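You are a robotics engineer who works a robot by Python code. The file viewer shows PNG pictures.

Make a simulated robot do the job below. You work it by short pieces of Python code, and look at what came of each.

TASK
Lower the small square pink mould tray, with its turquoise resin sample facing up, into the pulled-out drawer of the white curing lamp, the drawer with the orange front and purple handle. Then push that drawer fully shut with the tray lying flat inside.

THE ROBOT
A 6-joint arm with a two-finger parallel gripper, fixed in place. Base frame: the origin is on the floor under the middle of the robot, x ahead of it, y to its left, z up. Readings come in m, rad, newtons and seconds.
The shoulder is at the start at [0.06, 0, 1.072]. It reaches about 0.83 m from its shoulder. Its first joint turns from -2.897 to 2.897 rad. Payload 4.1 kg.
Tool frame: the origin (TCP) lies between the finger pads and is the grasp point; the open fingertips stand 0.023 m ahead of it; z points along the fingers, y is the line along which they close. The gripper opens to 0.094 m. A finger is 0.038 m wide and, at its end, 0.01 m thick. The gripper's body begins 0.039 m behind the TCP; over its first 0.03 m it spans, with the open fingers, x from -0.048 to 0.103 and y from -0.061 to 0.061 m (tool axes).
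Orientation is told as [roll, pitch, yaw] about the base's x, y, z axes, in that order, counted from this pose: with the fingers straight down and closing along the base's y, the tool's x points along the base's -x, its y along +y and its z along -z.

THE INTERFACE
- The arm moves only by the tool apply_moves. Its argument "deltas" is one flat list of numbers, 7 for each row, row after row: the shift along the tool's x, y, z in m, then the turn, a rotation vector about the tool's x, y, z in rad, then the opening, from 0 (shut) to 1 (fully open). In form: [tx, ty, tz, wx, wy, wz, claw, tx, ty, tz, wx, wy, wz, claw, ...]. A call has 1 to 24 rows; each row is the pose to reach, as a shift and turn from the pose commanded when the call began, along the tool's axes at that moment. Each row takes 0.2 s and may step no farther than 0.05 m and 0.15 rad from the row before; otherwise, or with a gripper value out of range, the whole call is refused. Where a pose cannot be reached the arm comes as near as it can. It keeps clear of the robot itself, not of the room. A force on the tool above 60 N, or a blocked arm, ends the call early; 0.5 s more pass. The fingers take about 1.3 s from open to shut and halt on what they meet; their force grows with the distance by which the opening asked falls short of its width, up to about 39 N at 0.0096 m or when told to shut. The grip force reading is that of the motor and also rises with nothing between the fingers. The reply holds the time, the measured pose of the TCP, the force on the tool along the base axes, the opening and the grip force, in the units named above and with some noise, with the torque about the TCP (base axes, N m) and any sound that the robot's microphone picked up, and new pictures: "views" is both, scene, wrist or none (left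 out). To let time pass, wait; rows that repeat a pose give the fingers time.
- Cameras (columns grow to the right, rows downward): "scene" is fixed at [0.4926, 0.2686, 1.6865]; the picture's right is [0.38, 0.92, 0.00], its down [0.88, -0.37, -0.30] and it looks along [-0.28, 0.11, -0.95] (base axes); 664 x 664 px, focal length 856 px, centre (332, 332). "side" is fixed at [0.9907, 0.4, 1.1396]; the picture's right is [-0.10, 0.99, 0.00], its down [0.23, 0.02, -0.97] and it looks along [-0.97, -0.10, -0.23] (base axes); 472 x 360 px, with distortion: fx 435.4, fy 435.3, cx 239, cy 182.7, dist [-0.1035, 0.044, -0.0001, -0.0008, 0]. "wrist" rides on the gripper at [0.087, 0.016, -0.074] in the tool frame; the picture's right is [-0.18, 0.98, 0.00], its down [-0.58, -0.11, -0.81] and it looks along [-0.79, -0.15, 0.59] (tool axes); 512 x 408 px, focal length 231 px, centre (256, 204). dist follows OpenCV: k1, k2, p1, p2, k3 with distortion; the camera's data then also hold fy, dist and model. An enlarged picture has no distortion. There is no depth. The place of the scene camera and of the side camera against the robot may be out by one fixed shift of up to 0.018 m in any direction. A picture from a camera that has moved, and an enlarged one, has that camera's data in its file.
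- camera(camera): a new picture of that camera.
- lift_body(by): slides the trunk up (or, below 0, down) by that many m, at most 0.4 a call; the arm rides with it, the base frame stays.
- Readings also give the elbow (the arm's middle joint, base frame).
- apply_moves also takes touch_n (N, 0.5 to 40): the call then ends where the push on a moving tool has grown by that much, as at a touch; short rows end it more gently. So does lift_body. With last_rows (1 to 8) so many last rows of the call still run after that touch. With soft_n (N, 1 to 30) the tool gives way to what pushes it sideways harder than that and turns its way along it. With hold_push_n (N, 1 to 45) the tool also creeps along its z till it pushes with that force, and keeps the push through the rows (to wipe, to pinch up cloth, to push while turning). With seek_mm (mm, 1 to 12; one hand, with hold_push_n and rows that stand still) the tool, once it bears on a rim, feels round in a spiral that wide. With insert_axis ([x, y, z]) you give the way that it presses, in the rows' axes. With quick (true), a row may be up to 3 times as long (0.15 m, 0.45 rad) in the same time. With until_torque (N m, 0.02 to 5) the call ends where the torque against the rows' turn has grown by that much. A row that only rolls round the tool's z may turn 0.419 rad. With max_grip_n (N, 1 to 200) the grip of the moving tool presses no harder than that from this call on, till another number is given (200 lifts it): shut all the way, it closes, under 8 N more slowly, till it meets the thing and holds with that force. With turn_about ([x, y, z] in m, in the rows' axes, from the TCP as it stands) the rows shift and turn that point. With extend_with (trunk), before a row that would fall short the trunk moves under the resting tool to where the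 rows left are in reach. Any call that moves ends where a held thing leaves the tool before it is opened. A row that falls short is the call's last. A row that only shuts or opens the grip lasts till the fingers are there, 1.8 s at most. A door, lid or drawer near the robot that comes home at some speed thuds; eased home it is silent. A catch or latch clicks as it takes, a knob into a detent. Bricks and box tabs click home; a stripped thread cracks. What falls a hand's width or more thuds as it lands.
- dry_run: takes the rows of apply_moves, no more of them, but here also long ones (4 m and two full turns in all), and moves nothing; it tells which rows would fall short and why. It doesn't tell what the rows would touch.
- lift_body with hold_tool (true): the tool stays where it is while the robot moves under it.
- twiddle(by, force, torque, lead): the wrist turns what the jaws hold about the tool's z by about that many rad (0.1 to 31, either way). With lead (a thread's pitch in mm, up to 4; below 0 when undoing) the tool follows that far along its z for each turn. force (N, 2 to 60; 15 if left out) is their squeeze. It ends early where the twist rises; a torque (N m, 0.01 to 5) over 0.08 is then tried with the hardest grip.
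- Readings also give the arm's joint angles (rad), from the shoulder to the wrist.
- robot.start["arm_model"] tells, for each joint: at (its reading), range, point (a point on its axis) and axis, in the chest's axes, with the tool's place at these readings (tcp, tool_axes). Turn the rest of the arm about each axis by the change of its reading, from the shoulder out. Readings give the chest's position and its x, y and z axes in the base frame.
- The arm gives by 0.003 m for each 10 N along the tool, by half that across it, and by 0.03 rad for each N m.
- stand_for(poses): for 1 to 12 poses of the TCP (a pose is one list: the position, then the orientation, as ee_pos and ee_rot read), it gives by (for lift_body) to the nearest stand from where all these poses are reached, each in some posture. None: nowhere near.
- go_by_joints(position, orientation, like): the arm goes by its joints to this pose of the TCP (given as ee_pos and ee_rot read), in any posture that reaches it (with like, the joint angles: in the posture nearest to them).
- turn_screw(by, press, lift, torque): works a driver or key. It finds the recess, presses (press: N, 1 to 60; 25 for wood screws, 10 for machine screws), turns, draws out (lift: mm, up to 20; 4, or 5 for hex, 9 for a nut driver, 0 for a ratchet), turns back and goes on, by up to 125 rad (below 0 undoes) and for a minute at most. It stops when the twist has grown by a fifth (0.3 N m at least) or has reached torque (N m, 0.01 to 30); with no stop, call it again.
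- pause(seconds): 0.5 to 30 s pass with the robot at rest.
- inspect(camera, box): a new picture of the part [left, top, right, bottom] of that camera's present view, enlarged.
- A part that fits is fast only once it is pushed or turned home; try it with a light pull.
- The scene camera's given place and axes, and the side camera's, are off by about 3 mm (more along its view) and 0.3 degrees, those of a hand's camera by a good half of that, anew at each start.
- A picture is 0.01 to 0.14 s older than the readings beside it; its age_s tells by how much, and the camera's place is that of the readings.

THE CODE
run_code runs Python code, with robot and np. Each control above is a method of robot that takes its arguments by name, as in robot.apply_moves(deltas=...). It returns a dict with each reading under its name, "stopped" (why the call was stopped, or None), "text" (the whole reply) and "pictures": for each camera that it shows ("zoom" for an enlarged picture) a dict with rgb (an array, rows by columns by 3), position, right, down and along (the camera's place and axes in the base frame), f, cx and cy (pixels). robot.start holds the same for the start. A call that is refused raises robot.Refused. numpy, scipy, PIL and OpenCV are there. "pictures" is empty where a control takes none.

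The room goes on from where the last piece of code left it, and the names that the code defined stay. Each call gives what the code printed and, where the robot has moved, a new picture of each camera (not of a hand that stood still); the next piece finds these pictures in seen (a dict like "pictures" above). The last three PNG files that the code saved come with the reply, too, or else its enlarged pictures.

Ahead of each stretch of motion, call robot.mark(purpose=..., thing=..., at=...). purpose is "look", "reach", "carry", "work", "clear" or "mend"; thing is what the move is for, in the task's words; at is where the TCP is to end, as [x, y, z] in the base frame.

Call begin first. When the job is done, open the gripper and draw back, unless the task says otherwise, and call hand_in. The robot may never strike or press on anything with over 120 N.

Request:
begin()

```text
The code runs in /workdir/runs/start0.
time_s: 0.0
ee_pos: [0.2941, 0.3015, 1.0994]
ee_rot: [0.0, -0.001, 0.0]
force: [-0.7, 0.1, -0.7]
ft_torque: [0.0, -0.01, 0.02]
width: 0.094
grasp_force: 0.0
joint angles: [-0.909, 0.079, 0.0, 1.913, 0.0, 1.15, 0.909]
elbow: [0.0983, 0.0466, 1.3816]
trunk travel left (down, up): [-0.502, 0.088]
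chest position: [-0.0009, 0.0008, 1.0714]
chest axes: [[1.0, -0.0002, 0.0], [0.0002, 1.0, -0.0001], [0.0, 0.0001, 1.0]]
at 0 s; pictures: scene, wrist, side
```

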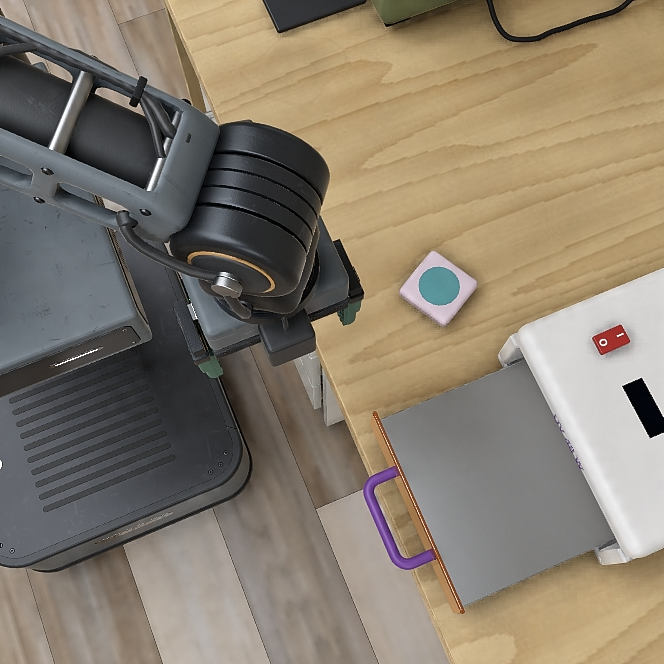

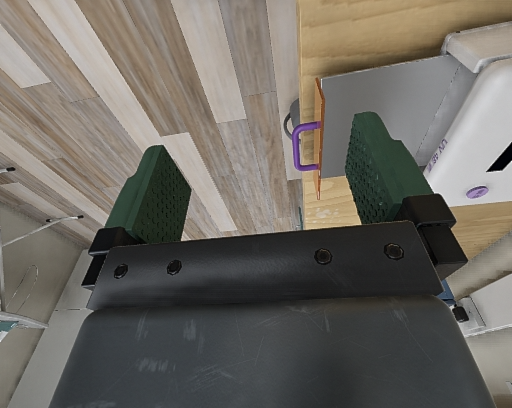

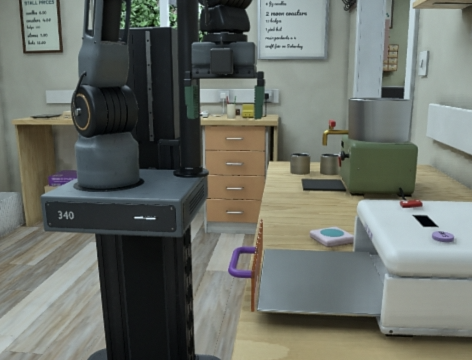

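```python
from PIL import Image
S=robot.start
print(S.keys())
for k,p in S['pictures'].items():
    print(k,{a:b for a,b in p.items() if a!='rgb'})
print(S['arm_model'])
z1=robot.inspect(camera='scene',box=[380,230,500,350])['pictures']['zoom']
z2=robot.inspect(camera='side',box=[290,205,380,275])['pictures']['zoom']
z3=robot.inspect(camera='side',box=[215,180,472,360])['pictures']['zoom']
for z in (z1,z2,z3):print(z['rgb'].shape,{a:b for a,b in z.items() if a!='rgb'})
```

```text
dict_keys(['stopped', 'text', 'time_s', 'ee_pos', 'ee_rot', 'force', 'ft_torque', 'width', 'grasp_force', 'joint angles', 'elbow', 'trunk travel left (down, up)', 'chest position', 'chest axes', 'pictures', 'arm_model'])
scene {'position': array([0.4926, 0.2686, 1.6865]), 'right': array([0.3834, 0.9236, 0.    ]), 'down': array([ 0.8815, -0.366 , -0.2983]), 'along': array([-0.2755,  0.1144, -0.9545]), 'f': 856.3, 'cx': 332.0, 'cy': 332.0, 'age_s': 0.046}
wrist {'position': array([0.2097, 0.316 , 1.1747]), 'right': array([ 0.1831,  0.9831, -0.0011]), 'down': array([ 0.5819, -0.1075,  0.8062]), 'along': array([ 0.7924, -0.1482, -0.5917]), 'f': 230.9, 'cx': 256.0, 'cy': 204.0, 'age_s': 0.047}
side {'position': array([0.9907, 0.4   , 1.1396]), 'right': array([-0.0996,  0.995 ,  0.    ]), 'down': array([ 0.229 ,  0.0229, -0.9731]), 'along': array([-0.9683, -0.097 , -0.2302]), 'f': 435.4, 'cx': 239.0, 'cy': 182.7, 'fy': 435.3, 'dist': array([-1.035e-01,  4.400e-02, -1.000e-04, -8.000e-04,  0.000e+00]), 'model': 'radial', 'age_s': 0.049}
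{'at': [-0.90862, 0.07802, 0.0, 1.91288, 0.0, 1.1507, 0.90879], 'range': [[-2.86234, 2.86234], [-1.46608, 2.05949], [0.0, 0.0], [0.03491, 2.56563], [-2.86234, 2.86234], [-2.00713, 2.00713], [-3.00197, 3.00197]], 'point': [[0.06, -0.0001, -0.1608], [0.06, -0.0001, 0.0001], [0.0645, 0.0056, 0.0934], [0.0972, 0.0475, 0.3085], [0.1668, 0.1368, 0.2976], [0.2954, 0.3017, 0.2042], [0.2954, 0.3017, 0.1342]], 'axis': [[0.0, 0.0001, -1.0], [-0.7887, 0.6148, 0.0001], [0.0, 0.0, 0.0], [-0.7887, 0.6148, 0.0001], [0.5614, 0.7202, -0.4077], [-0.7887, 0.6148, 0.0001], [0.0, 0.0001, -1.0]], 'slides': [False, False, False, False, False, False, False], 'tcp': [0.2954, 0.3017, 0.0272], 'tool_axes': [[-1.0, 0.0002, 0.0], [0.0002, 1.0, 0.0001], [0.0, 0.0001, -1.0]]}
(664, 664, 3) {'position': array([0.4926, 0.2686, 1.6865]), 'right': array([0.3834, 0.9236, 0.    ]), 'down': array([ 0.8815, -0.366 , -0.2983]), 'along': array([-0.2755,  0.1144, -0.9545]), 'f': 4738.0, 'cx': -265.6, 'cy': 564.4, 'age_s': 0.046}
(357, 472, 3) {'position': array([0.9907, 0.4   , 1.1396]), 'right': array([-0.0996,  0.995 ,  0.    ]), 'down': array([ 0.229 ,  0.0229, -0.9731]), 'along': array([-0.9683, -0.097 , -0.2302]), 'f': 2175.7, 'cx': -249.8, 'cy': -111.7, 'age_s': 0.049}
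(357, 472, 3) {'position': array([0.9907, 0.4   , 1.1396]), 'right': array([-0.0996,  0.995 ,  0.    ]), 'down': array([ 0.229 ,  0.0229, -0.9731]), 'along': array([-0.9683, -0.097 , -0.2302]), 'f': 768.2, 'cx': 42.8, 'cy': 18.8, 'age_s': 0.049}
at 0 s; pictures: 002_zoom.png, 003_zoom.png, 004_zoom.png
```

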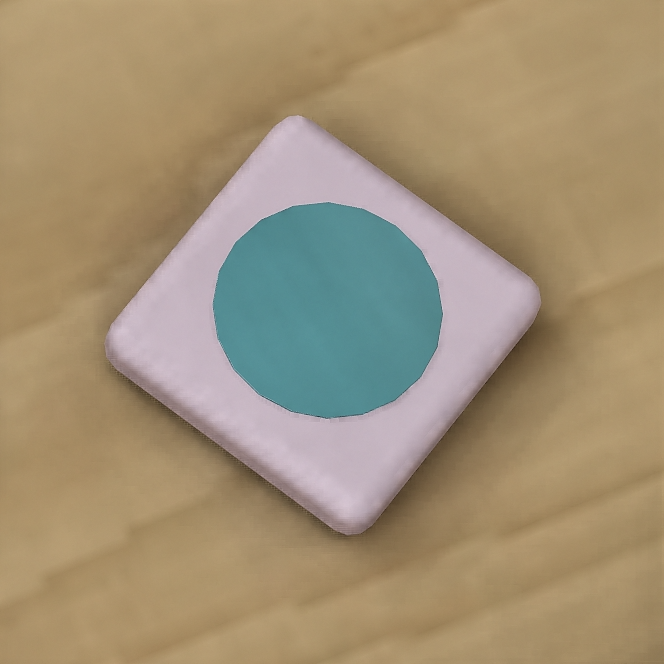

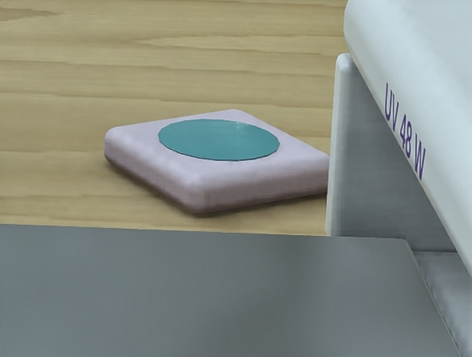

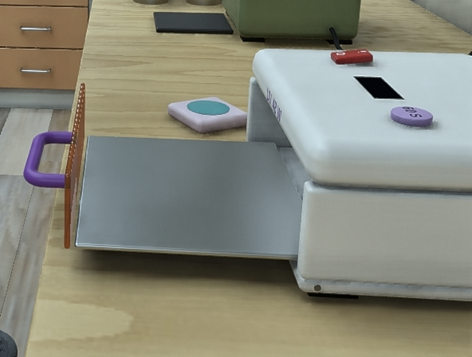

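```python
z4=robot.inspect(camera='scene',box=[345,390,575,620])['pictures']['zoom']
z5=robot.inspect(camera='side',box=[215,210,355,320])['pictures']['zoom']
z6=robot.inspect(camera='wrist',box=[270,50,460,210])['pictures']['zoom']
for z in (z4,z5,z6):print(z['rgb'].shape,{a:b for a,b in z.items() if a!='rgb'})
```

```text
(664, 664, 3) {'position': array([0.4926, 0.2686, 1.6865]), 'right': array([0.3834, 0.9236, 0.    ]), 'down': array([ 0.8815, -0.366 , -0.2983]), 'along': array([-0.2755,  0.1144, -0.9545]), 'f': 2472.0, 'cx': -37.5, 'cy': -167.4, 'age_s': 0.046}
(357, 472, 3) {'position': array([0.9907, 0.4   , 1.1396]), 'right': array([-0.0996,  0.995 ,  0.    ]), 'down': array([ 0.229 ,  0.0229, -0.9731]), 'along': array([-0.9683, -0.097 , -0.2302]), 'f': 1382.6, 'cx': 86.8, 'cy': -86.8, 'age_s': 0.049}
(408, 512, 3) {'position': array([0.2097, 0.316 , 1.1747]), 'right': array([ 0.1831,  0.9831, -0.0011]), 'down': array([ 0.5819, -0.1075,  0.8062]), 'along': array([ 0.7924, -0.1482, -0.5917]), 'f': 588.9, 'cx': -21.9, 'cy': 392.7, 'age_s': 0.047}
at 0 s; pictures: 005_zoom.png, 006_zoom.png, 007_zoom.png
```

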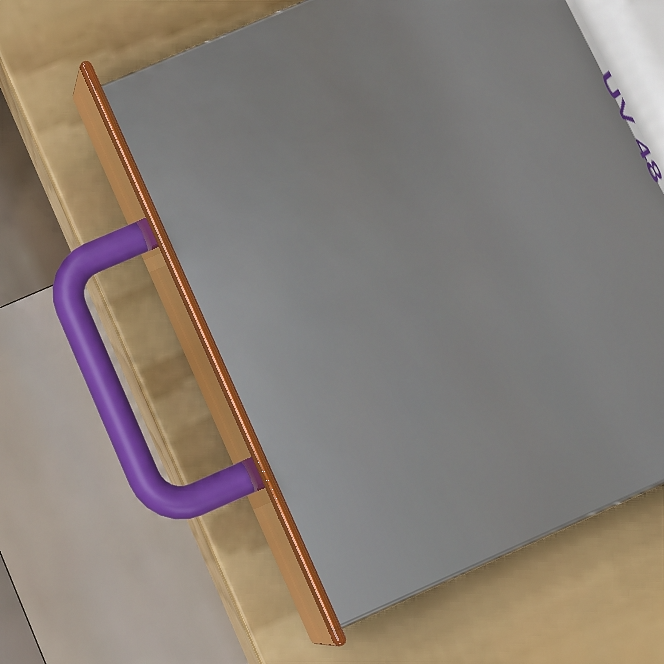

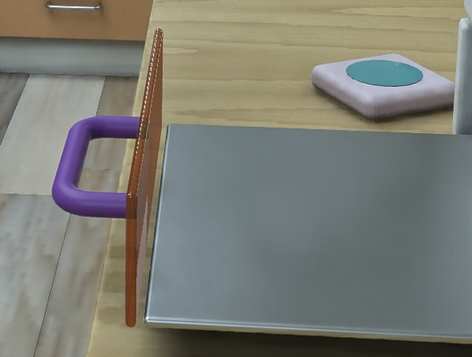

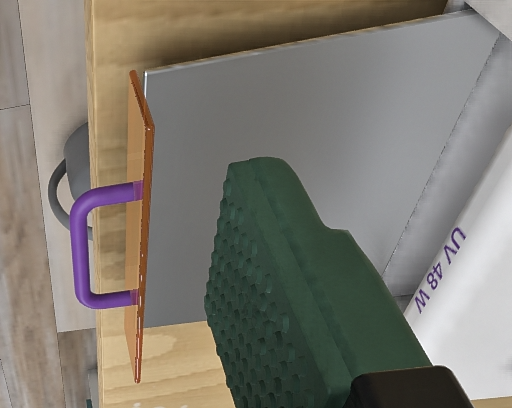

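```python
np.set_printoptions(precision=4,suppress=True)
def ray(p,u,v):
    d=p['along']+p['right']*(u-p['cx'])/p['f']+p['down']*(v-p['cy'])/p['f']
    return np.array(p['position']),d/np.linalg.norm(d)
def tri(*obs):
    A=np.zeros((3,3));b=np.zeros(3);rs=[]
    for p,u,v in obs:
        o,d=ray(p,u,v);M=np.eye(3)-np.outer(d,d);A+=M;b+=M@o;rs.append((o,M))
    x=np.linalg.solve(A,b)
    return x,np.array([np.linalg.norm(M@(x-o)) for o,M in rs])
def onz(p,u,v,z):
    o,d=ray(p,u,v);return o+d*(z-o[2])/d[2]
def proj(p,x):
    r=np.array(x)-p['position'];w=r@p['along']
    return np.array([p['cx']+p['f']*(r@p['right'])/w,p['cy']+p['f']*(r@p['down'])/w])
print('resin',tri((z1,328,310),(z2,219,139.5)))
print('front top near(x small)',tri((z4,86,64),(z5,159,30)), tri((z4,86,64),(z6,151,127)),tri((z5,159,30),(z6,151,127)))
print('front top far',tri((z4,341,641),(z5,132,196)), tri((z4,341,641),(z6,138,381)),tri((z5,132,196),(z6,138,381)))
print('front bot far',tri((z4,314,641),(z5,131,325)))
print('front bot near',tri((z4,76,93),(z6,134,71)))
print('handle root near',tri((z4,146,235),(z5,140,128)),tri((z4,146,235),(z6,140,190)))
print('handle root far',tri((z4,250,474),(z5,127,205)),tri((z4,250,474),(z6,135,297)))
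print('handle corner near',tri((z4,73,273),(z5,83,130)),tri((z4,73,273),(z6,83,203)))
print('handle corner far',tri((z4,160,497),(z5,67,199)),tri((z4,160,497),(z6,86,298)))
```

```text
resin (array([0.2555, 0.4879, 0.8773]), array([0.0038, 0.0038]))
front top near(x small) (array([0.3588, 0.3685, 0.9322]), array([0.003, 0.003])) (array([0.3589, 0.3651, 0.9304]), array([0.0007, 0.0007])) (array([0.358 , 0.3678, 0.9318]), array([0.0037, 0.0037]))
front top far (array([0.5436, 0.3687, 0.9316]), array([0.0024, 0.0024])) (array([0.544 , 0.3656, 0.93  ]), array([0.0009, 0.0009])) (array([0.5424, 0.3677, 0.9311]), array([0.0033, 0.0033]))
front bot far (array([0.5437, 0.3681, 0.8817]), array([0.0031, 0.0031]))
front bot near (array([0.358 , 0.3648, 0.882 ]), array([0.0003, 0.0003]))
handle root near (array([0.4117, 0.3654, 0.9037]), array([0.0005, 0.0005])) (array([0.4115, 0.3656, 0.9015]), array([0.0004, 0.0004]))
handle root far (array([0.4909, 0.3653, 0.9036]), array([0.0005, 0.0005])) (array([0.4909, 0.3652, 0.9024]), array([0.0002, 0.0002]))
handle corner near (array([0.4137, 0.3397, 0.9025]), array([0.0007, 0.0007])) (array([0.4137, 0.3373, 0.9024]), array([0.0017, 0.0017]))
handle corner far (array([0.4862, 0.3391, 0.9025]), array([0.0025, 0.0025])) (array([0.4866, 0.3356, 0.902 ]), array([0.001, 0.001]))
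at 0 s; pictures: none, as the robot has not moved
```

```python
z7=robot.inspect(camera='side',box=[175,55,280,135])['pictures']['zoom']
z8=robot.inspect(camera='scene',box=[300,250,400,350])['pictures']['zoom']
z9=robot.inspect(camera='scene',box=[160,300,260,400])['pictures']['zoom']
T=np.array(S['ee_pos'])
for z in (z7,z8,z9):
    print(z['rgb'].shape)
    for s in (-1,1):
        print([proj(z,T+np.array([dx,s*dy,-0.023])) for dx in (-0.01,0.01) for dy in (0.047,0.057)])
```

```text
(357, 472, 3)
[array([ 87.2199, 288.8554]), array([ 60.8345, 288.6197]), array([ 76.1534, 293.7208]), array([ 49.0476, 293.4718])]
[array([338.7983, 291.1025]), array([365.9461, 291.345 ]), array([334.7033, 296.0964]), array([362.6146, 296.3529])]
(664, 664, 3)
[array([-615.732 ,  574.4416]), array([-699.6543,  607.1623]), array([-554.0331,  733.143 ]), array([-638.5758,  766.4367])]
[array([158.6743, 272.5061]), array([239.5501, 240.9732]), array([225.9738, 425.9694]), array([307.4216, 393.8945])]
(664, 664, 3)
[array([313.868 , 242.4416]), array([229.9457, 275.1623]), array([375.5669, 401.143 ]), array([291.0242, 434.4367])]
[array([1088.2743,  -59.4939]), array([1169.1501,  -91.0268]), array([1155.5738,   93.9694]), array([1237.0216,   61.8945])]
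at 0 s; pictures: 008_zoom.png, 009_zoom.png, 010_zoom.png
```

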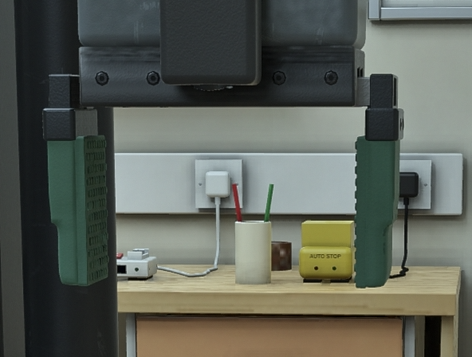

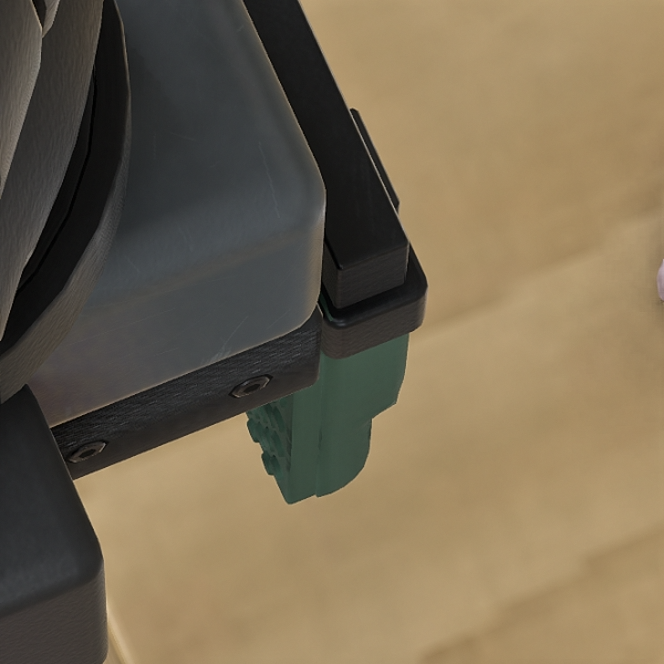

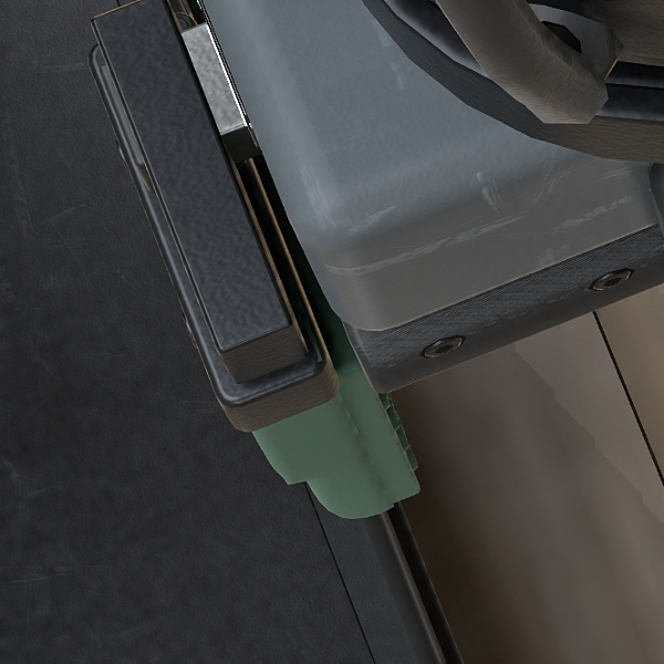

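```python
from scipy.optimize import least_squares
from scipy.spatial.transform import Rotation as Rot
pts={
'resin':[('sc',z1,328,310),('sd',z2,219,139.5)],
'ftn':[('sc',z4,86,64),('sd',z5,159,30),('wr',z6,151,127)],
'ftf':[('sc',z4,341,641),('sd',z5,132,196),('wr',z6,138,381)],
'fbf':[('sc',z4,314,641),('sd',z5,131,325)],
'fbn':[('sc',z4,76,93),('wr',z6,134,71)],
'plate_fn':[('sd',z5,167,124.5),('wr',z6,145,70)],
'plate_bn':[('sd',z2,406,239),('wr',z6,501,33)],
}
known=[(T+np.array([0.019,0.0485,-0.023]),[('sc',z8,290,503),('sd',z7,356,288)]),
       (T+np.array([0.019,-0.0485,-0.023]),[('sc',z9,420,490),('sd',z7,86,286)])]
def adj(p,x):
    q=dict(p);R=Rot.from_rotvec(x[3:]).as_matrix()
    q['position']=p['position']+x[:3]
    for k in('right','down','along'):q[k]=R@p[k]
    return q
def res(x):
    X={'sc':x[0:6].copy(),'sd':x[6:12].copy(),'wr':x[12:18]}
    X['sc'][:3]+=x[18:21];X['sd'][:3]+=x[18:21]
    r=[]
    for n,ob in pts.items():
        if n=='plate_bn':continue
        o2=[(adj(p,X[c]),u,v) for c,p,u,v in ob];P,_=tri(*o2)
        for p,u,v in o2:
            o,d=ray(p,u,v);r+=list(np.cross(P-o,d)/0.0005)
    for P,ob in known:
        for c,p,u,v in ob:
            o,d=ray(adj(p,X[c]),u,v);r+=list(np.cross(P-o,d)/0.001)
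    r+=list(x[0:3]/.003)+list(x[3:6]/.005)+list(x[6:9]/.003)+list(x[9:12]/.005)+list(x[12:15]/.0017)+list(x[15:18]/.003)+list(x[18:]/.008)
    return np.array(r)
f=least_squares(res,np.zeros(21));x=f.x;print(x,f.cost)
X={'sc':x[0:6].copy(),'sd':x[6:12].copy(),'wr':x[12:18]};X['sc'][:3]+=x[18:21];X['sd'][:3]+=x[18:21]
for n,ob in pts.items():print(n,tri(*[(adj(p,X[c]),u,v) for c,p,u,v in ob]))
sc=lambda p:adj(p,X['sc']);sd=lambda p:adj(p,X['sd'])
za=robot.inspect(camera='scene',box=[480,300,600,420])['pictures']['zoom']
zb=robot.inspect(camera='scene',box=[544,470,664,590])['pictures']['zoom']
zc=robot.inspect(camera='side',box=[350,250,470,350])['pictures']['zoom']
```

```text
[-0.      0.0002  0.0012  0.004  -0.0009 -0.0021 -0.0003 -0.0009 -0.0014
 -0.0011 -0.0016  0.0016 -0.0014 -0.0003 -0.0005 -0.0009  0.0008  0.0006
 -0.0026 -0.0051 -0.0012] 3.537818288386837
resin (array([0.2531, 0.484 , 0.8743]), array([0.0001, 0.0001]))
ftn (array([0.3571, 0.3642, 0.9295]), array([0.0003, 0.0002, 0.0003]))
ftf (array([0.5423, 0.3644, 0.9293]), array([0.0003, 0.0002, 0.0001]))
fbf (array([0.5425, 0.3639, 0.8796]), array([0.0003, 0.0003]))
fbn (array([0.3561, 0.3639, 0.8816]), array([0.0001, 0.0001]))
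plate_fn (array([0.3568, 0.3689, 0.8812]), array([0.0003, 0.0003]))
plate_bn (array([0.3672, 0.5259, 0.8857]), array([0.0003, 0.0003]))
at 0 s; pictures: 011_zoom.png, 012_zoom.png, 013_zoom.png
```

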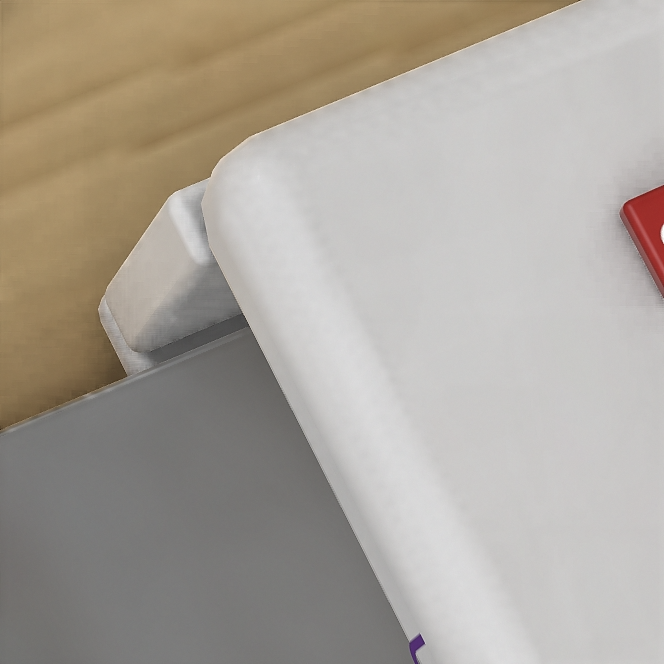

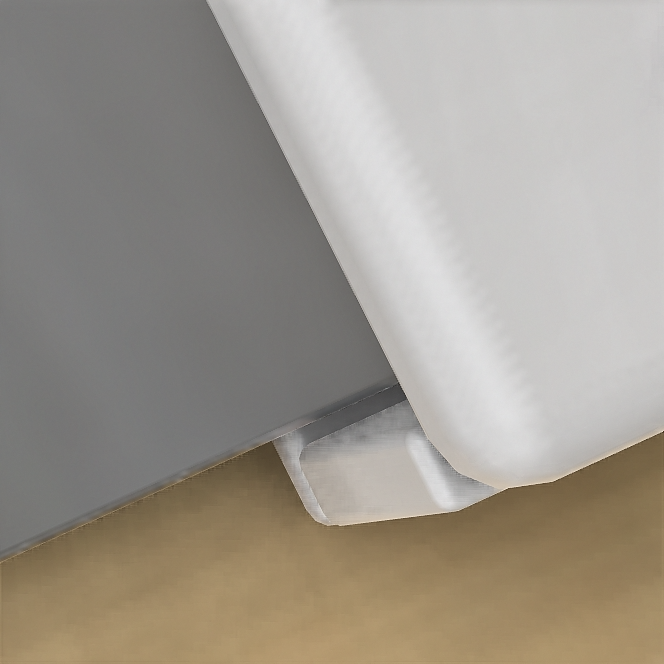

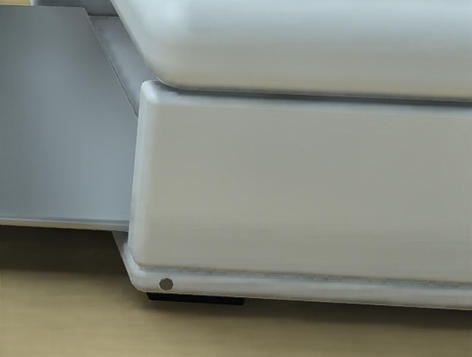

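```python
import cv2
print('wall top near',tri((sc(za),180,200),(sd(z2),344,55)))
print('wall top far',tri((sc(zb),445,503),(sd(zc),149,86)))
print('base corner far',tri((sc(zb),325,518),(sd(zc),137,280)))
print('plate far front',onz(sd(z5),147,319,0.884), onz(sc(z4),343,626,0.884),onz(sc(z4),660,482,0.884),onz(sc(z4),104,86,0.884),onz(sc(za),0,430,0.884))
for z in (0.880,0.882,0.884,0.886):
    print(z,'far edge',onz(sd(z5),300,324,z),onz(sc(z4),500,553,z),'near edge',onz(sd(z5),300,129,z),onz(sc(za),0,432,z))
# tray outline
im=z1['rgb'].astype(int)
m=((im[...,2]-im[...,1])>-8).astype(np.uint8)
m=cv2.morphologyEx(m,cv2.MORPH_CLOSE,np.ones((5,5)))
c=max(cv2.findContours(m,cv2.RETR_EXTERNAL,cv2.CHAIN_APPROX_NONE)[0],key=cv2.contourArea)[:,0]
W=np.array([onz(sc(z1),u,v,0.869) for u,v in c])
print(cv2.minAreaRect((W[:,:2]*1000).astype(np.float32)))
cn=W[np.argmax(W[:,0])];print('corner',cn)
for z in (0.858,0.860,0.862,0.864,0.874):print(z,proj(sd(z2),[cn[0]-0.002,cn[1],z]))
sp=S['pictures']
print('switch',tri((sc(sp['scene']),611,339),(sd(z3),352,53)))
print('display corner',tri((sc(sp['scene']),622,385),(sd(z3),353,77)))
print(robot.stand_for(poses=[[0.253,0.484,0.888,0,0,0.54],[0.45,0.44,0.91,0,0,1.57],[0.45,0.30,0.91,0,0,1.57],[0.45,0.46,0.91,0,0,1.57]]))
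```

```text
wall top near (array([0.3411, 0.5093, 0.9342]), array([0.0001, 0.0001]))
wall top far (array([0.5571, 0.5071, 0.9377]), array([0.0002, 0.0002]))
base corner far (array([0.5575, 0.5088, 0.8709]), array([0.0006, 0.0006]))
plate far front [0.5454 0.37   0.884 ] [0.5417 0.3732 0.884 ] [0.5411 0.4838 0.884 ] [0.3579 0.373  0.884 ] [0.3569 0.4779 0.884 ]
0.88 far edge [0.5365 0.4242 0.88  ] [0.5412 0.4285 0.88  ] near edge [0.3533 0.4329 0.88  ] [0.3565 0.4788 0.88  ]
0.882 far edge [0.54  0.424 0.882] [0.5411 0.4281 0.882 ] near edge [0.3583 0.4326 0.882 ] [0.3569 0.4783 0.882 ]
0.884 far edge [0.5435 0.4237 0.884 ] [0.541  0.4277 0.884 ] near edge [0.3632 0.4323 0.884 ] [0.3572 0.4777 0.884 ]
0.886 far edge [0.547  0.4235 0.886 ] [0.5408 0.4273 0.886 ] near edge [0.3681 0.432  0.886 ] [0.3575 0.4772 0.886 ]
((253.3416748046875, 483.32012939453125), (60.389320373535156, 61.938411712646484), 28.855104446411133)
corner [0.2928 0.4726 0.869 ]
0.858 [193.647  222.6656]
0.86 [193.9207 217.0869]
0.862 [194.1947 211.5012]
0.864 [194.4691 205.9083]
0.874 [195.8461 177.8371]
switch (array([0.3838, 0.5766, 0.9701]), array([0.0005, 0.0005]))
display corner (array([0.4233, 0.5678, 0.9629]), array([0.0003, 0.0003]))
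{'stopped': None, 'text': 'by: 0.0', 'by': 0.0, 'pictures': {}}
at 0 s; pictures: scene, wrist, side
```

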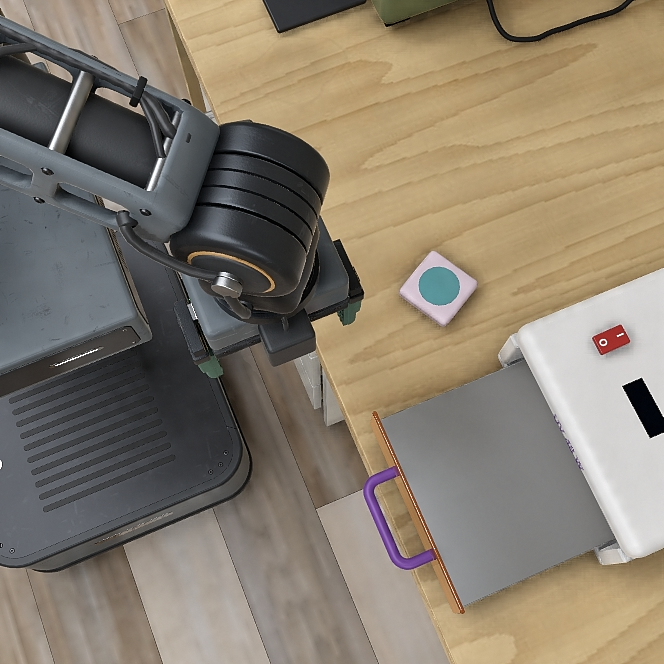

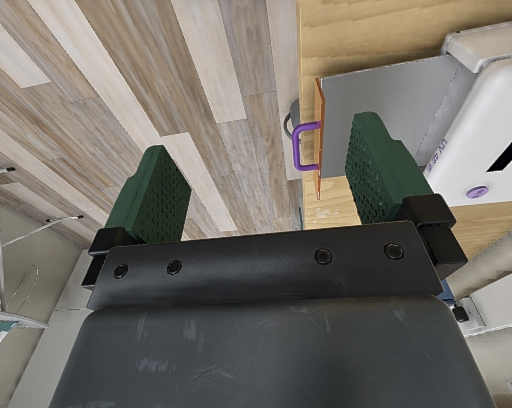

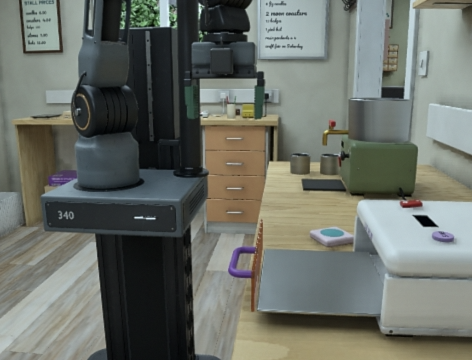

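```python
from scipy.interpolate import PchipInterpolator
R0=np.diag([-1.,1,-1])
def Rof(rpy):return Rot.from_euler('xyz',rpy).as_matrix()@R0
cmd={'p':np.array(S['ee_pos']),'r':np.array([0,0,0.])}
def rows_of(poses):
    Rc=Rof(cmd['r']);out=[]
    for p,r,g in poses:
        out+=list(Rc.T@(np.array(p)-cmd['p']))+list(Rot.from_matrix(Rc.T@Rof(r)).as_rotvec())+[float(g)]
    return [float(a) for a in out]
def bez(ctrl,n,r1,g0,g1,rspan=(0,1)):
    P=np.array([cmd['p']]+[np.array(c,float) for c in ctrl])
    from math import comb
    t=np.linspace(0,1,400);k=len(P)-1
    C=sum(comb(k,i)*(t**i*(1-t)**(k-i))[:,None]*P[i] for i in range(k+1))
    L=np.r_[0,np.cumsum(np.linalg.norm(np.diff(C,axis=0),axis=1))];L/=L[-1]
    out=[]
    for i in range(1,n+1):
        s=0.5-0.5*np.cos(np.pi*i/n)
        a=np.clip((s-rspan[0])/(rspan[1]-rspan[0]),0,1)
        out.append((np.array([np.interp(s,L,C[:,j]) for j in range(3)]),cmd['r']+(np.array(r1)-cmd['r'])*a,g0+(g1-g0)*s))
    return out
def go(poses,**kw):
    r=robot.apply_moves(deltas=rows_of(poses),**kw)
    if r['stopped']:cmd['p']=np.array(r['ee_pos']);cmd['r']=np.array(r['ee_rot'])
    else:cmd['p']=np.array(poses[-1][0]);cmd['r']=np.array(poses[-1][1])
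    print(r['text']);return r
yaw=np.radians(29)
path=bez([[0.265,0.43,1.08],[0.2532,0.4838,1.02],[0.2532,0.4838,0.94]],12,[0,0,yaw],1,0.9)
print(robot.dry_run(deltas=rows_of(path))['text'])
robot.mark(purpose='reach',thing='pink mould tray',at=[0.2532,0.4838,0.887])
r=go(path)
```

```text
every row is in reach
time_s: 2.9
ee_pos: [0.2524, 0.4846, 0.9396]
ee_rot: [-0.002, 0.001, 0.507]
force: [0.4, 0.5, -0.1]
ft_torque: [0.0, 0.0, 0.0]
width: 0.085
grasp_force: 0.0
joint angles: [-1.19, 0.698, 0.0, 1.506, 0.0, 0.939, 0.682]
elbow: [0.1458, 0.2099, 1.2895]
joints allow a turn about the tool's z of: [2.269, -3.665]
trunk travel left (down, up): [-0.502, 0.088]
chest position: [-0.0009, 0.0009, 1.0714]
chest axes: [[1.0, 0.0, 0.0], [0.0, 1.0, -0.0002], [0.0, 0.0002, 1.0]]
at 3 s; pictures: scene, wrist, side
```

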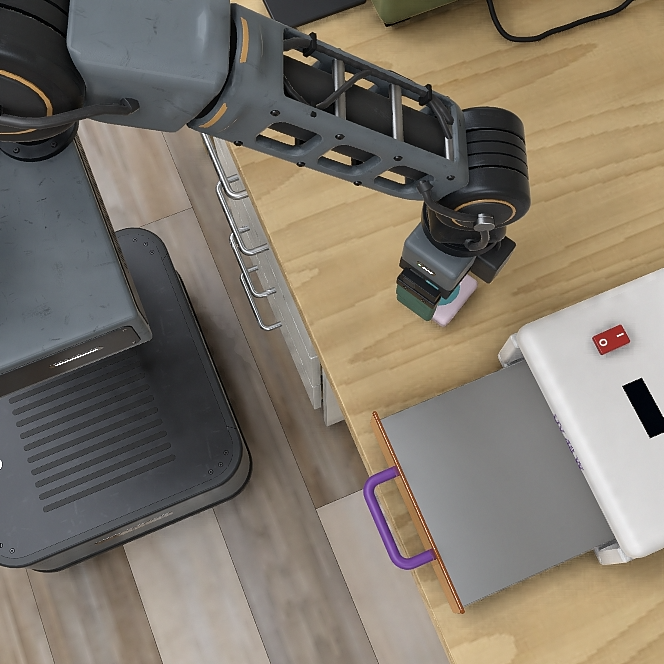

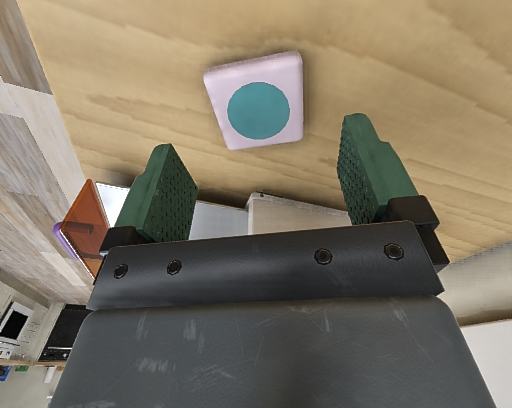

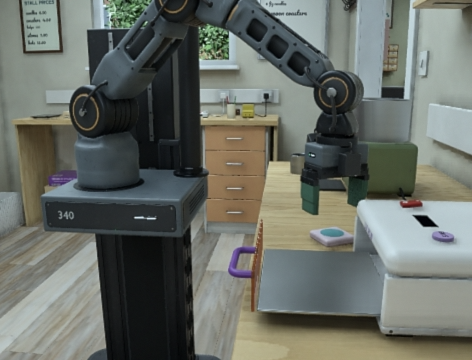

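```python
w1=robot.inspect(camera='wrist',box=[180,35,330,160])['pictures']['zoom']
s1=robot.inspect(camera='side',box=[280,165,390,255])['pictures']['zoom']
def disc(p):
    im=p['rgb'].astype(int)
    m=((im[...,1]-im[...,0]>25)&(im[...,2]-im[...,0]>30)&(im[...,2]>85)).astype(np.uint8)
    return max(cv2.findContours(m,cv2.RETR_EXTERNAL,cv2.CHAIN_APPROX_NONE)[0],key=cv2.contourArea)[:,0]
def circ(p,z):
    W=np.array([onz(p,u+.5,v+.5,z) for u,v in disc(p)])[:,:2]
    s=np.linalg.lstsq(np.c_[2*W,np.ones(len(W))],(W**2).sum(1),rcond=None)[0]
    return np.r_[s[:2],np.sqrt(s[2]+s[:2]@s[:2])]
for z in (0.870,0.872,0.874,0.876,0.878):print(z,circ(w1,z),circ(sc(z1),z),circ(sd(z2),z))
Rn=Rof(r['ee_rot'])
for a in (-0.019,0.019):
    for b in (-0.0435,0.0435):print(a,b,proj(sd(s1),np.array(r['ee_pos'])+Rn@[a,b,0.023]))
```

```text
0.87 [0.2582 0.4873 0.0215] [0.2518 0.485  0.0209] [0.2409 0.4854 0.0212]
0.872 [0.257  0.4869 0.0212] [0.2523 0.4844 0.0208] [0.2465 0.4847 0.021 ]
0.874 [0.2558 0.4865 0.0209] [0.2529 0.4839 0.0208] [0.2521 0.484  0.0208]
0.876 [0.2546 0.4861 0.0206] [0.2535 0.4833 0.0207] [0.2577 0.4833 0.0207]
0.878 [0.2534 0.4856 0.0203] [0.2541 0.4828 0.0207] [0.2633 0.4827 0.0205]
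-0.019 -0.0435 [168.4403 199.5098]
-0.019 0.0435 [335.2007 175.9551]
0.019 -0.0435 [120.4952 175.3693]
0.019 0.0435 [282.0974 153.8545]
at 3 s; pictures: 019_zoom.png, 020_zoom.png
```

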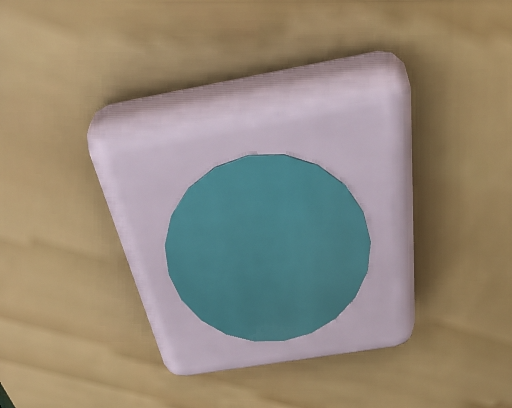

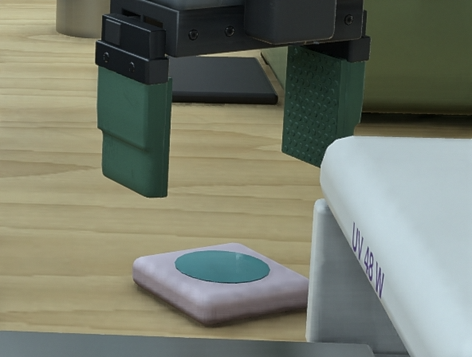

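```python
robot.mark(purpose='reach',thing='pink mould tray',at=[0.2545,0.4848,0.8865])
r=go(bez([[0.2545,0.4848,0.8865]],6,[0,0,yaw],0.9,0.9))
if not r['stopped'] and abs(r['force'][2])<4:
    r=go([(cmd['p'],cmd['r'],0.0)],max_grip_n=15)
```

```text
time_s: 4.4
ee_pos: [0.2559, 0.4847, 0.8854]
ee_rot: [-0.002, 0.001, 0.507]
force: [0.4, -0.6, -0.4]
ft_torque: [0.01, -0.02, -0.03]
width: 0.085
grasp_force: 0.0
joint angles: [-1.185, 0.803, 0.0, 1.506, 0.0, 0.836, 0.679]
elbow: [0.1555, 0.233, 1.2622]
joints allow a turn about the tool's z of: [2.269, -3.665]
trunk travel left (down, up): [-0.502, 0.088]
chest position: [-0.0009, 0.001, 1.0714]
chest axes: [[1.0, 0.0, 0.0], [0.0, 1.0, -0.0003], [0.0, 0.0003, 1.0]]
time_s: 6.4
ee_pos: [0.2556, 0.485, 0.8854]
ee_rot: [-0.003, 0.001, 0.507]
force: [-0.7, -0.3, -0.1]
mean force: [0.05, 0.08, 0.11]
ft_torque: [-0.01, -0.01, -0.05]
width: 0.0594
grasp_force: 14.0
joint angles: [-1.187, 0.805, 0.0, 1.504, -0.002, 0.836, 0.681]
elbow: [0.1528, 0.2304, 1.2638]
joints allow a turn about the tool's z of: [2.269, -3.665]
trunk travel left (down, up): [-0.502, 0.088]
chest position: [-0.0009, 0.0009, 1.0714]
chest axes: [[1.0, 0.0, 0.0], [0.0, 1.0, -0.0002], [0.0, 0.0002, 1.0]]
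at 6 s; pictures: scene, wrist, side
```

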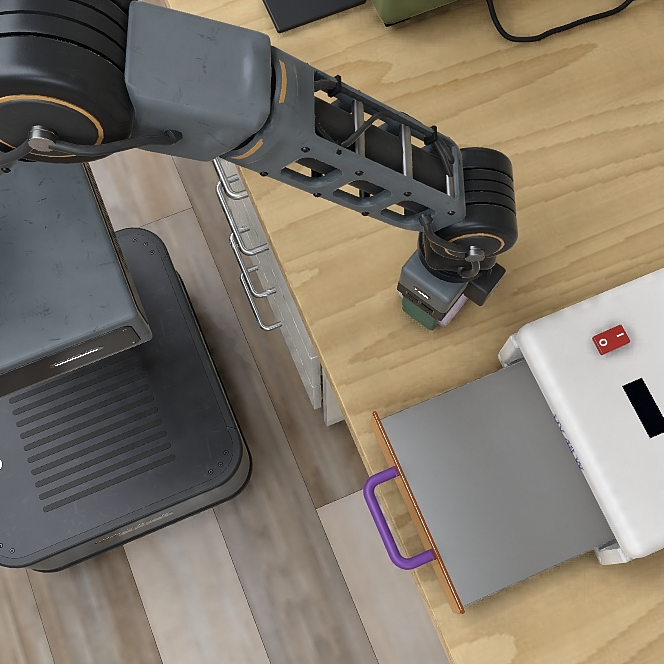

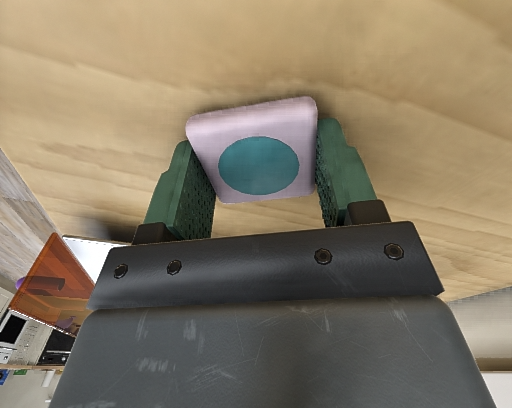

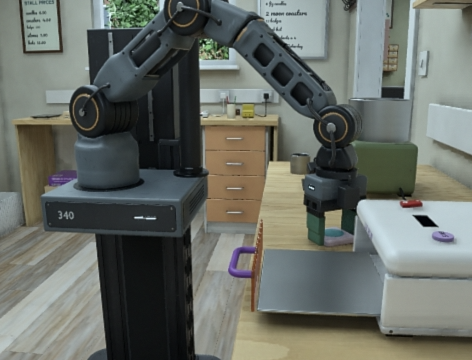

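```python
def boxpts(lo,hi,n=9):
    g=np.meshgrid(*[np.linspace(a,b,n) for a,b in zip(lo,hi)]);return np.stack([a.ravel() for a in g],1)
hand=np.vstack([boxpts([-0.048,-0.061,-0.069],[0.103,0.061,-0.039]),boxpts([-0.055,-0.065,-0.13],[0.11,0.065,-0.069]),boxpts([-0.019,-0.048,-0.039],[0.019,0.048,0.023])])
tray=boxpts([-0.031,-0.031,0.011],[0.031,0.031,0.026])
obst={'lamp':([0.336,0.503,0.86],[0.563,0.72,0.964]),'front':([0.355,0.361,0.878],[0.545,0.367,0.931]),'plate':([0.356,0.368,0.878],[0.543,0.53,0.883])}
def clear(path,P):
    o={}
    for k,(lo,hi) in obst.items():
        o[k]=np.array([np.linalg.norm(np.maximum(0,np.maximum(np.array(lo)-(W:=P@Rof(rr).T+p),W-np.array(hi))),axis=1).min() for p,rr,g in path]).round(3)
    return o
path=bez([[0.2545,0.480,0.98],[0.29,0.42,1.0],[0.449,0.430,1.0],[0.449,0.435,0.918]],16,[0,0,np.pi/2],0,0,rspan=(0.08,0.9))
c=clear(path,np.vstack([hand,tray]));print(c)
d=robot.dry_run(deltas=rows_of(path))['text'];print(d)
if min(v.min() for v in c.values())>0.007 and c['lamp'].min()>0.015 and 'every row' in d:
    robot.mark(purpose='carry',thing='pink mould tray',at=[0.449,0.435,0.907])
    r=go(path)
```

```text
{'lamp': array([0.026, 0.026, 0.031, 0.031, 0.035, 0.037, 0.03 , 0.024, 0.027,
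       0.032, 0.036, 0.037, 0.028, 0.021, 0.02 , 0.02 ]), 'front': array([0.091, 0.09 , 0.09 , 0.092, 0.087, 0.069, 0.05 , 0.043, 0.039,
       0.035, 0.032, 0.032, 0.035, 0.036, 0.029, 0.026]), 'plate': array([0.054, 0.059, 0.058, 0.058, 0.06 , 0.064, 0.069, 0.074, 0.074,
       0.069, 0.06 , 0.047, 0.033, 0.02 , 0.012, 0.009])}
every row is in reach
time_s: 9.9
ee_pos: [0.4514, 0.4346, 0.9177]
ee_rot: [-0.001, 0.003, 1.568]
force: [-0.4, 0.0, -1.0]
ft_torque: [0.0, 0.0, 0.01]
width: 0.0593
grasp_force: 13.8
joint angles: [-0.84, 0.942, 0.0, 1.136, -0.002, 1.066, -0.728]
elbow: [0.2422, 0.2008, 1.2282]
joints allow a turn about the tool's z of: [3.665, -2.269]
trunk travel left (down, up): [-0.502, 0.088]
chest position: [-0.0008, 0.001, 1.0714]
chest axes: [[1.0, 0.0, -0.0001], [0.0, 1.0, -0.0002], [0.0001, 0.0002, 1.0]]
at 10 s; pictures: scene, wrist, side
```

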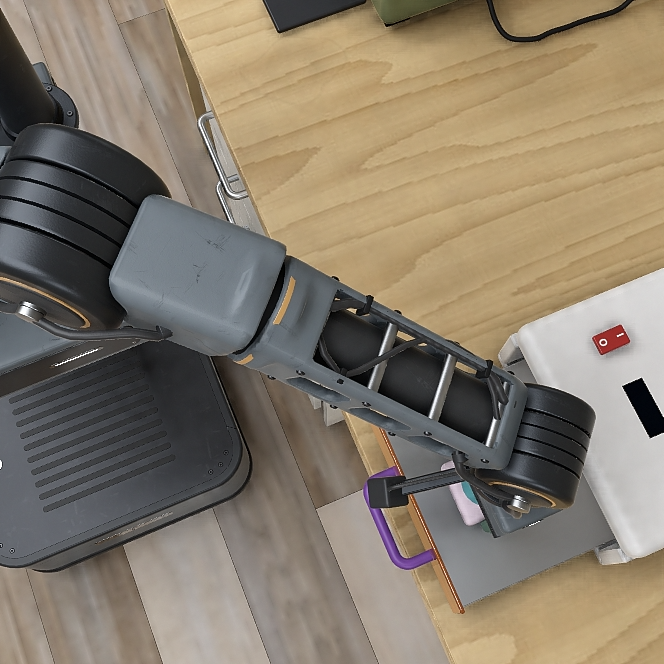

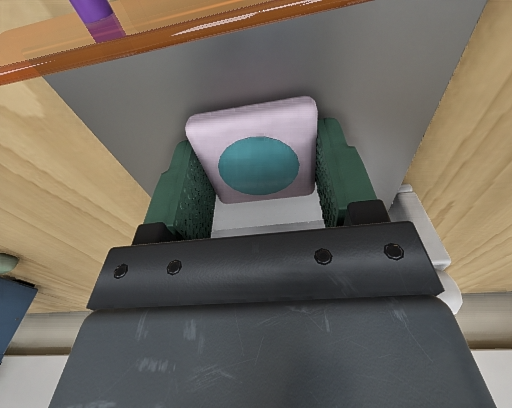

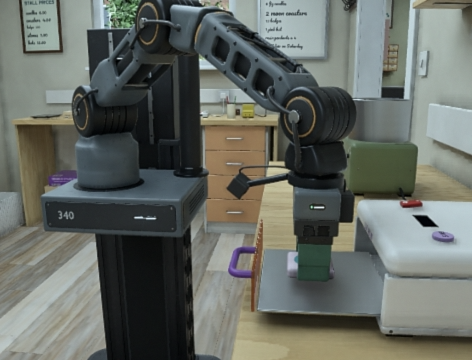

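```python
robot.mark(purpose='carry',thing='pink mould tray',at=[0.449,0.435,0.907])
zs=[0.915,0.912,0.910,0.9088,0.9078,0.907,0.9062,0.9054,0.9046,0.9038,0.903]
r=go([(np.array([0.449,0.435,z]),cmd['r'],0) for z in zs],touch_n=2.5)
s2=robot.inspect(camera='side',box=[260,185,400,300])['pictures']['zoom']
```

```text
time_s: 11.9
ee_pos: [0.4511, 0.4353, 0.9079]
ee_rot: [-0.001, 0.003, 1.568]
force: [-0.5, -0.3, 0.6]
ft_torque: [0.02, -0.06, 0.01]
width: 0.0593
grasp_force: 13.4
joint angles: [-0.84, 0.953, 0.0, 1.147, -0.002, 1.044, -0.728]
elbow: [0.2421, 0.2058, 1.2218]
joints allow a turn about the tool's z of: [3.665, -2.269]
trunk travel left (down, up): [-0.502, 0.088]
chest position: [-0.0009, 0.0009, 1.0714]
chest axes: [[1.0, 0.0, 0.0], [0.0, 1.0, -0.0002], [0.0, 0.0002, 1.0]]
stopped in row 7: the force on the tool changed by as much as was asked; the commanded pose now lies on the row's line, as far along as the tool got
at 12 s; pictures: scene, wrist, side, 028_zoom.png
```

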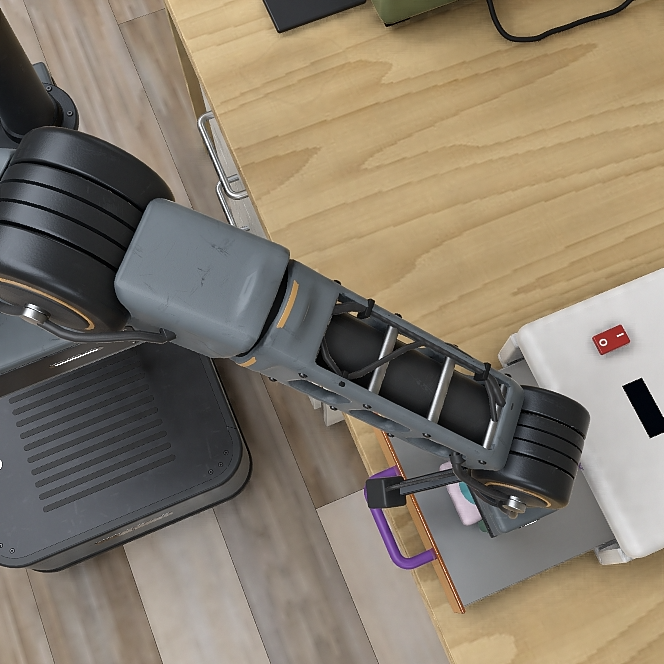

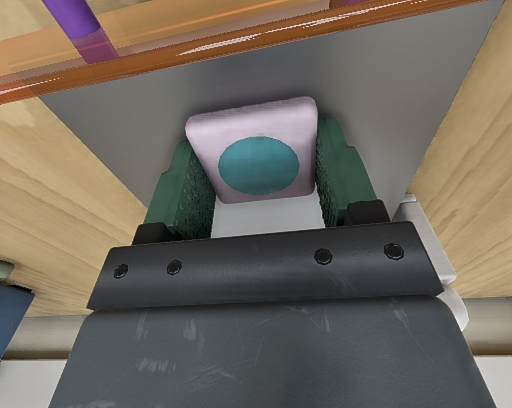

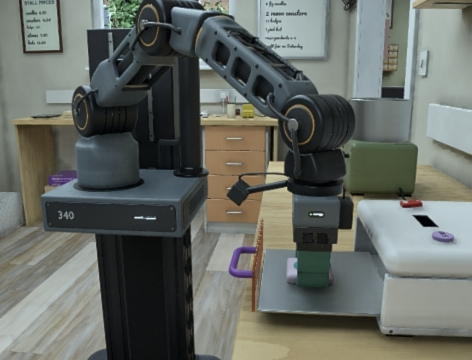

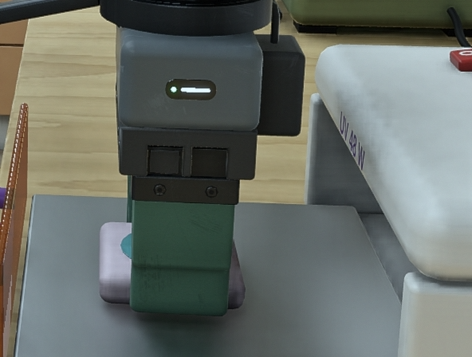

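```python
cmd['p']=np.array([0.449,0.435,0.9079]);cmd['r']=np.array([0,0,np.pi/2])
robot.mark(purpose='clear',thing='pink mould tray',at=[0.449,0.435,0.908])
r=go([(cmd['p'],cmd['r'],0.85)])
obst['handle']=([0.403,0.326,0.895],[0.496,0.363,0.907])
path=bez([[0.449,0.437,1.0],[0.449,0.385,1.0],[0.449,0.280,1.02],[0.449,0.293,0.912]],14,cmd['r'],0.85,0.85)
gs=[0.85]*4+list(np.linspace(0.85,0.0,8)[1:])+[0,0,0]
path=[(p,rr,g) for (p,rr,_),g in zip(path,gs)]
c=clear(path,hand);print(c);print(np.array([p for p,_,_ in path]))
d=robot.dry_run(deltas=rows_of(path))['text'];print(d)
if r['width']>0.07 and c['front'].min()>0.012 and c['handle'].min()>0.01 and 'every row' in d:
    robot.mark(purpose='reach',thing='purple drawer handle',at=[0.449,0.293,0.912])
    r=go(path)
    s3=robot.inspect(camera='side',box=[180,200,400,330])['pictures']['zoom']
    s4=robot.inspect(camera='scene',box=[345,360,605,620])['pictures']['zoom']
```

```text
time_s: 12.6
ee_pos: [0.4511, 0.4354, 0.9078]
ee_rot: [-0.001, 0.003, 1.568]
force: [0.1, 0.8, -0.4]
mean force: [-0.22, -0.17, 0.4]
ft_torque: [-0.01, 0.0, -0.01]
width: 0.0803
grasp_force: 0.0
joint angles: [-0.84, 0.953, 0.0, 1.147, -0.002, 1.044, -0.726]
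elbow: [0.2421, 0.2058, 1.2218]
joints allow a turn about the tool's z of: [3.665, -2.269]
trunk travel left (down, up): [-0.502, 0.088]
chest position: [-0.0009, 0.0009, 1.0714]
chest axes: [[1.0, 0.0, 0.0], [0.0, 1.0, -0.0002], [0.0, 0.0002, 1.0]]
{'lamp': array([0.02 , 0.02 , 0.024, 0.04 , 0.064, 0.09 , 0.114, 0.136, 0.153,
       0.161, 0.162, 0.159, 0.157, 0.156]), 'front': array([0.019, 0.029, 0.044, 0.042, 0.035, 0.035, 0.04 , 0.037, 0.039,
       0.044, 0.049, 0.039, 0.031, 0.028]), 'plate': array([0.005, 0.015, 0.03 , 0.049, 0.069, 0.083, 0.088, 0.086, 0.081,
       0.074, 0.066, 0.06 , 0.057, 0.056]), 'handle': array([0.043, 0.053, 0.052, 0.052, 0.055, 0.059, 0.064, 0.061, 0.048,
       0.031, 0.017, 0.015, 0.014, 0.014])}
[[0.449  0.435  0.9111]
 [0.449  0.4349 0.9205]
 [0.449  0.4333 0.9356]
 [0.449  0.4279 0.955 ]
 [0.449  0.4143 0.9748]
 [0.449  0.3915 0.9887]
 [0.449  0.3638 0.9941]
 [0.449  0.3357 0.9909]
 [0.449  0.3121 0.9785]
 [0.449  0.2979 0.9592]
 [0.449  0.2927 0.9397]
 [0.449  0.2921 0.9246]
 [0.449  0.2927 0.9152]
 [0.449  0.293  0.912 ]]
every row is in reach
time_s: 15.9
ee_pos: [0.4497, 0.292, 0.9112]
ee_rot: [0.002, -0.003, 1.57]
force: [-0.6, 0.3, 0.0]
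ft_torque: [0.01, 0.0, -0.02]
width: 0.038
grasp_force: 0.1
joint angles: [-0.644, 0.658, 0.0, 1.679, 0.003, 0.803, -0.927]
elbow: [0.2356, 0.1318, 1.2984]
joints allow a turn about the tool's z of: [3.84, -2.094]
trunk travel left (down, up): [-0.502, 0.088]
chest position: [-0.001, 0.0008, 1.0714]
chest axes: [[1.0, 0.0, 0.0001], [0.0, 1.0, -0.0001], [-0.0001, 0.0001, 1.0]]
at 16 s; pictures: scene, wrist, side, 033_zoom.png, 034_zoom.png
```

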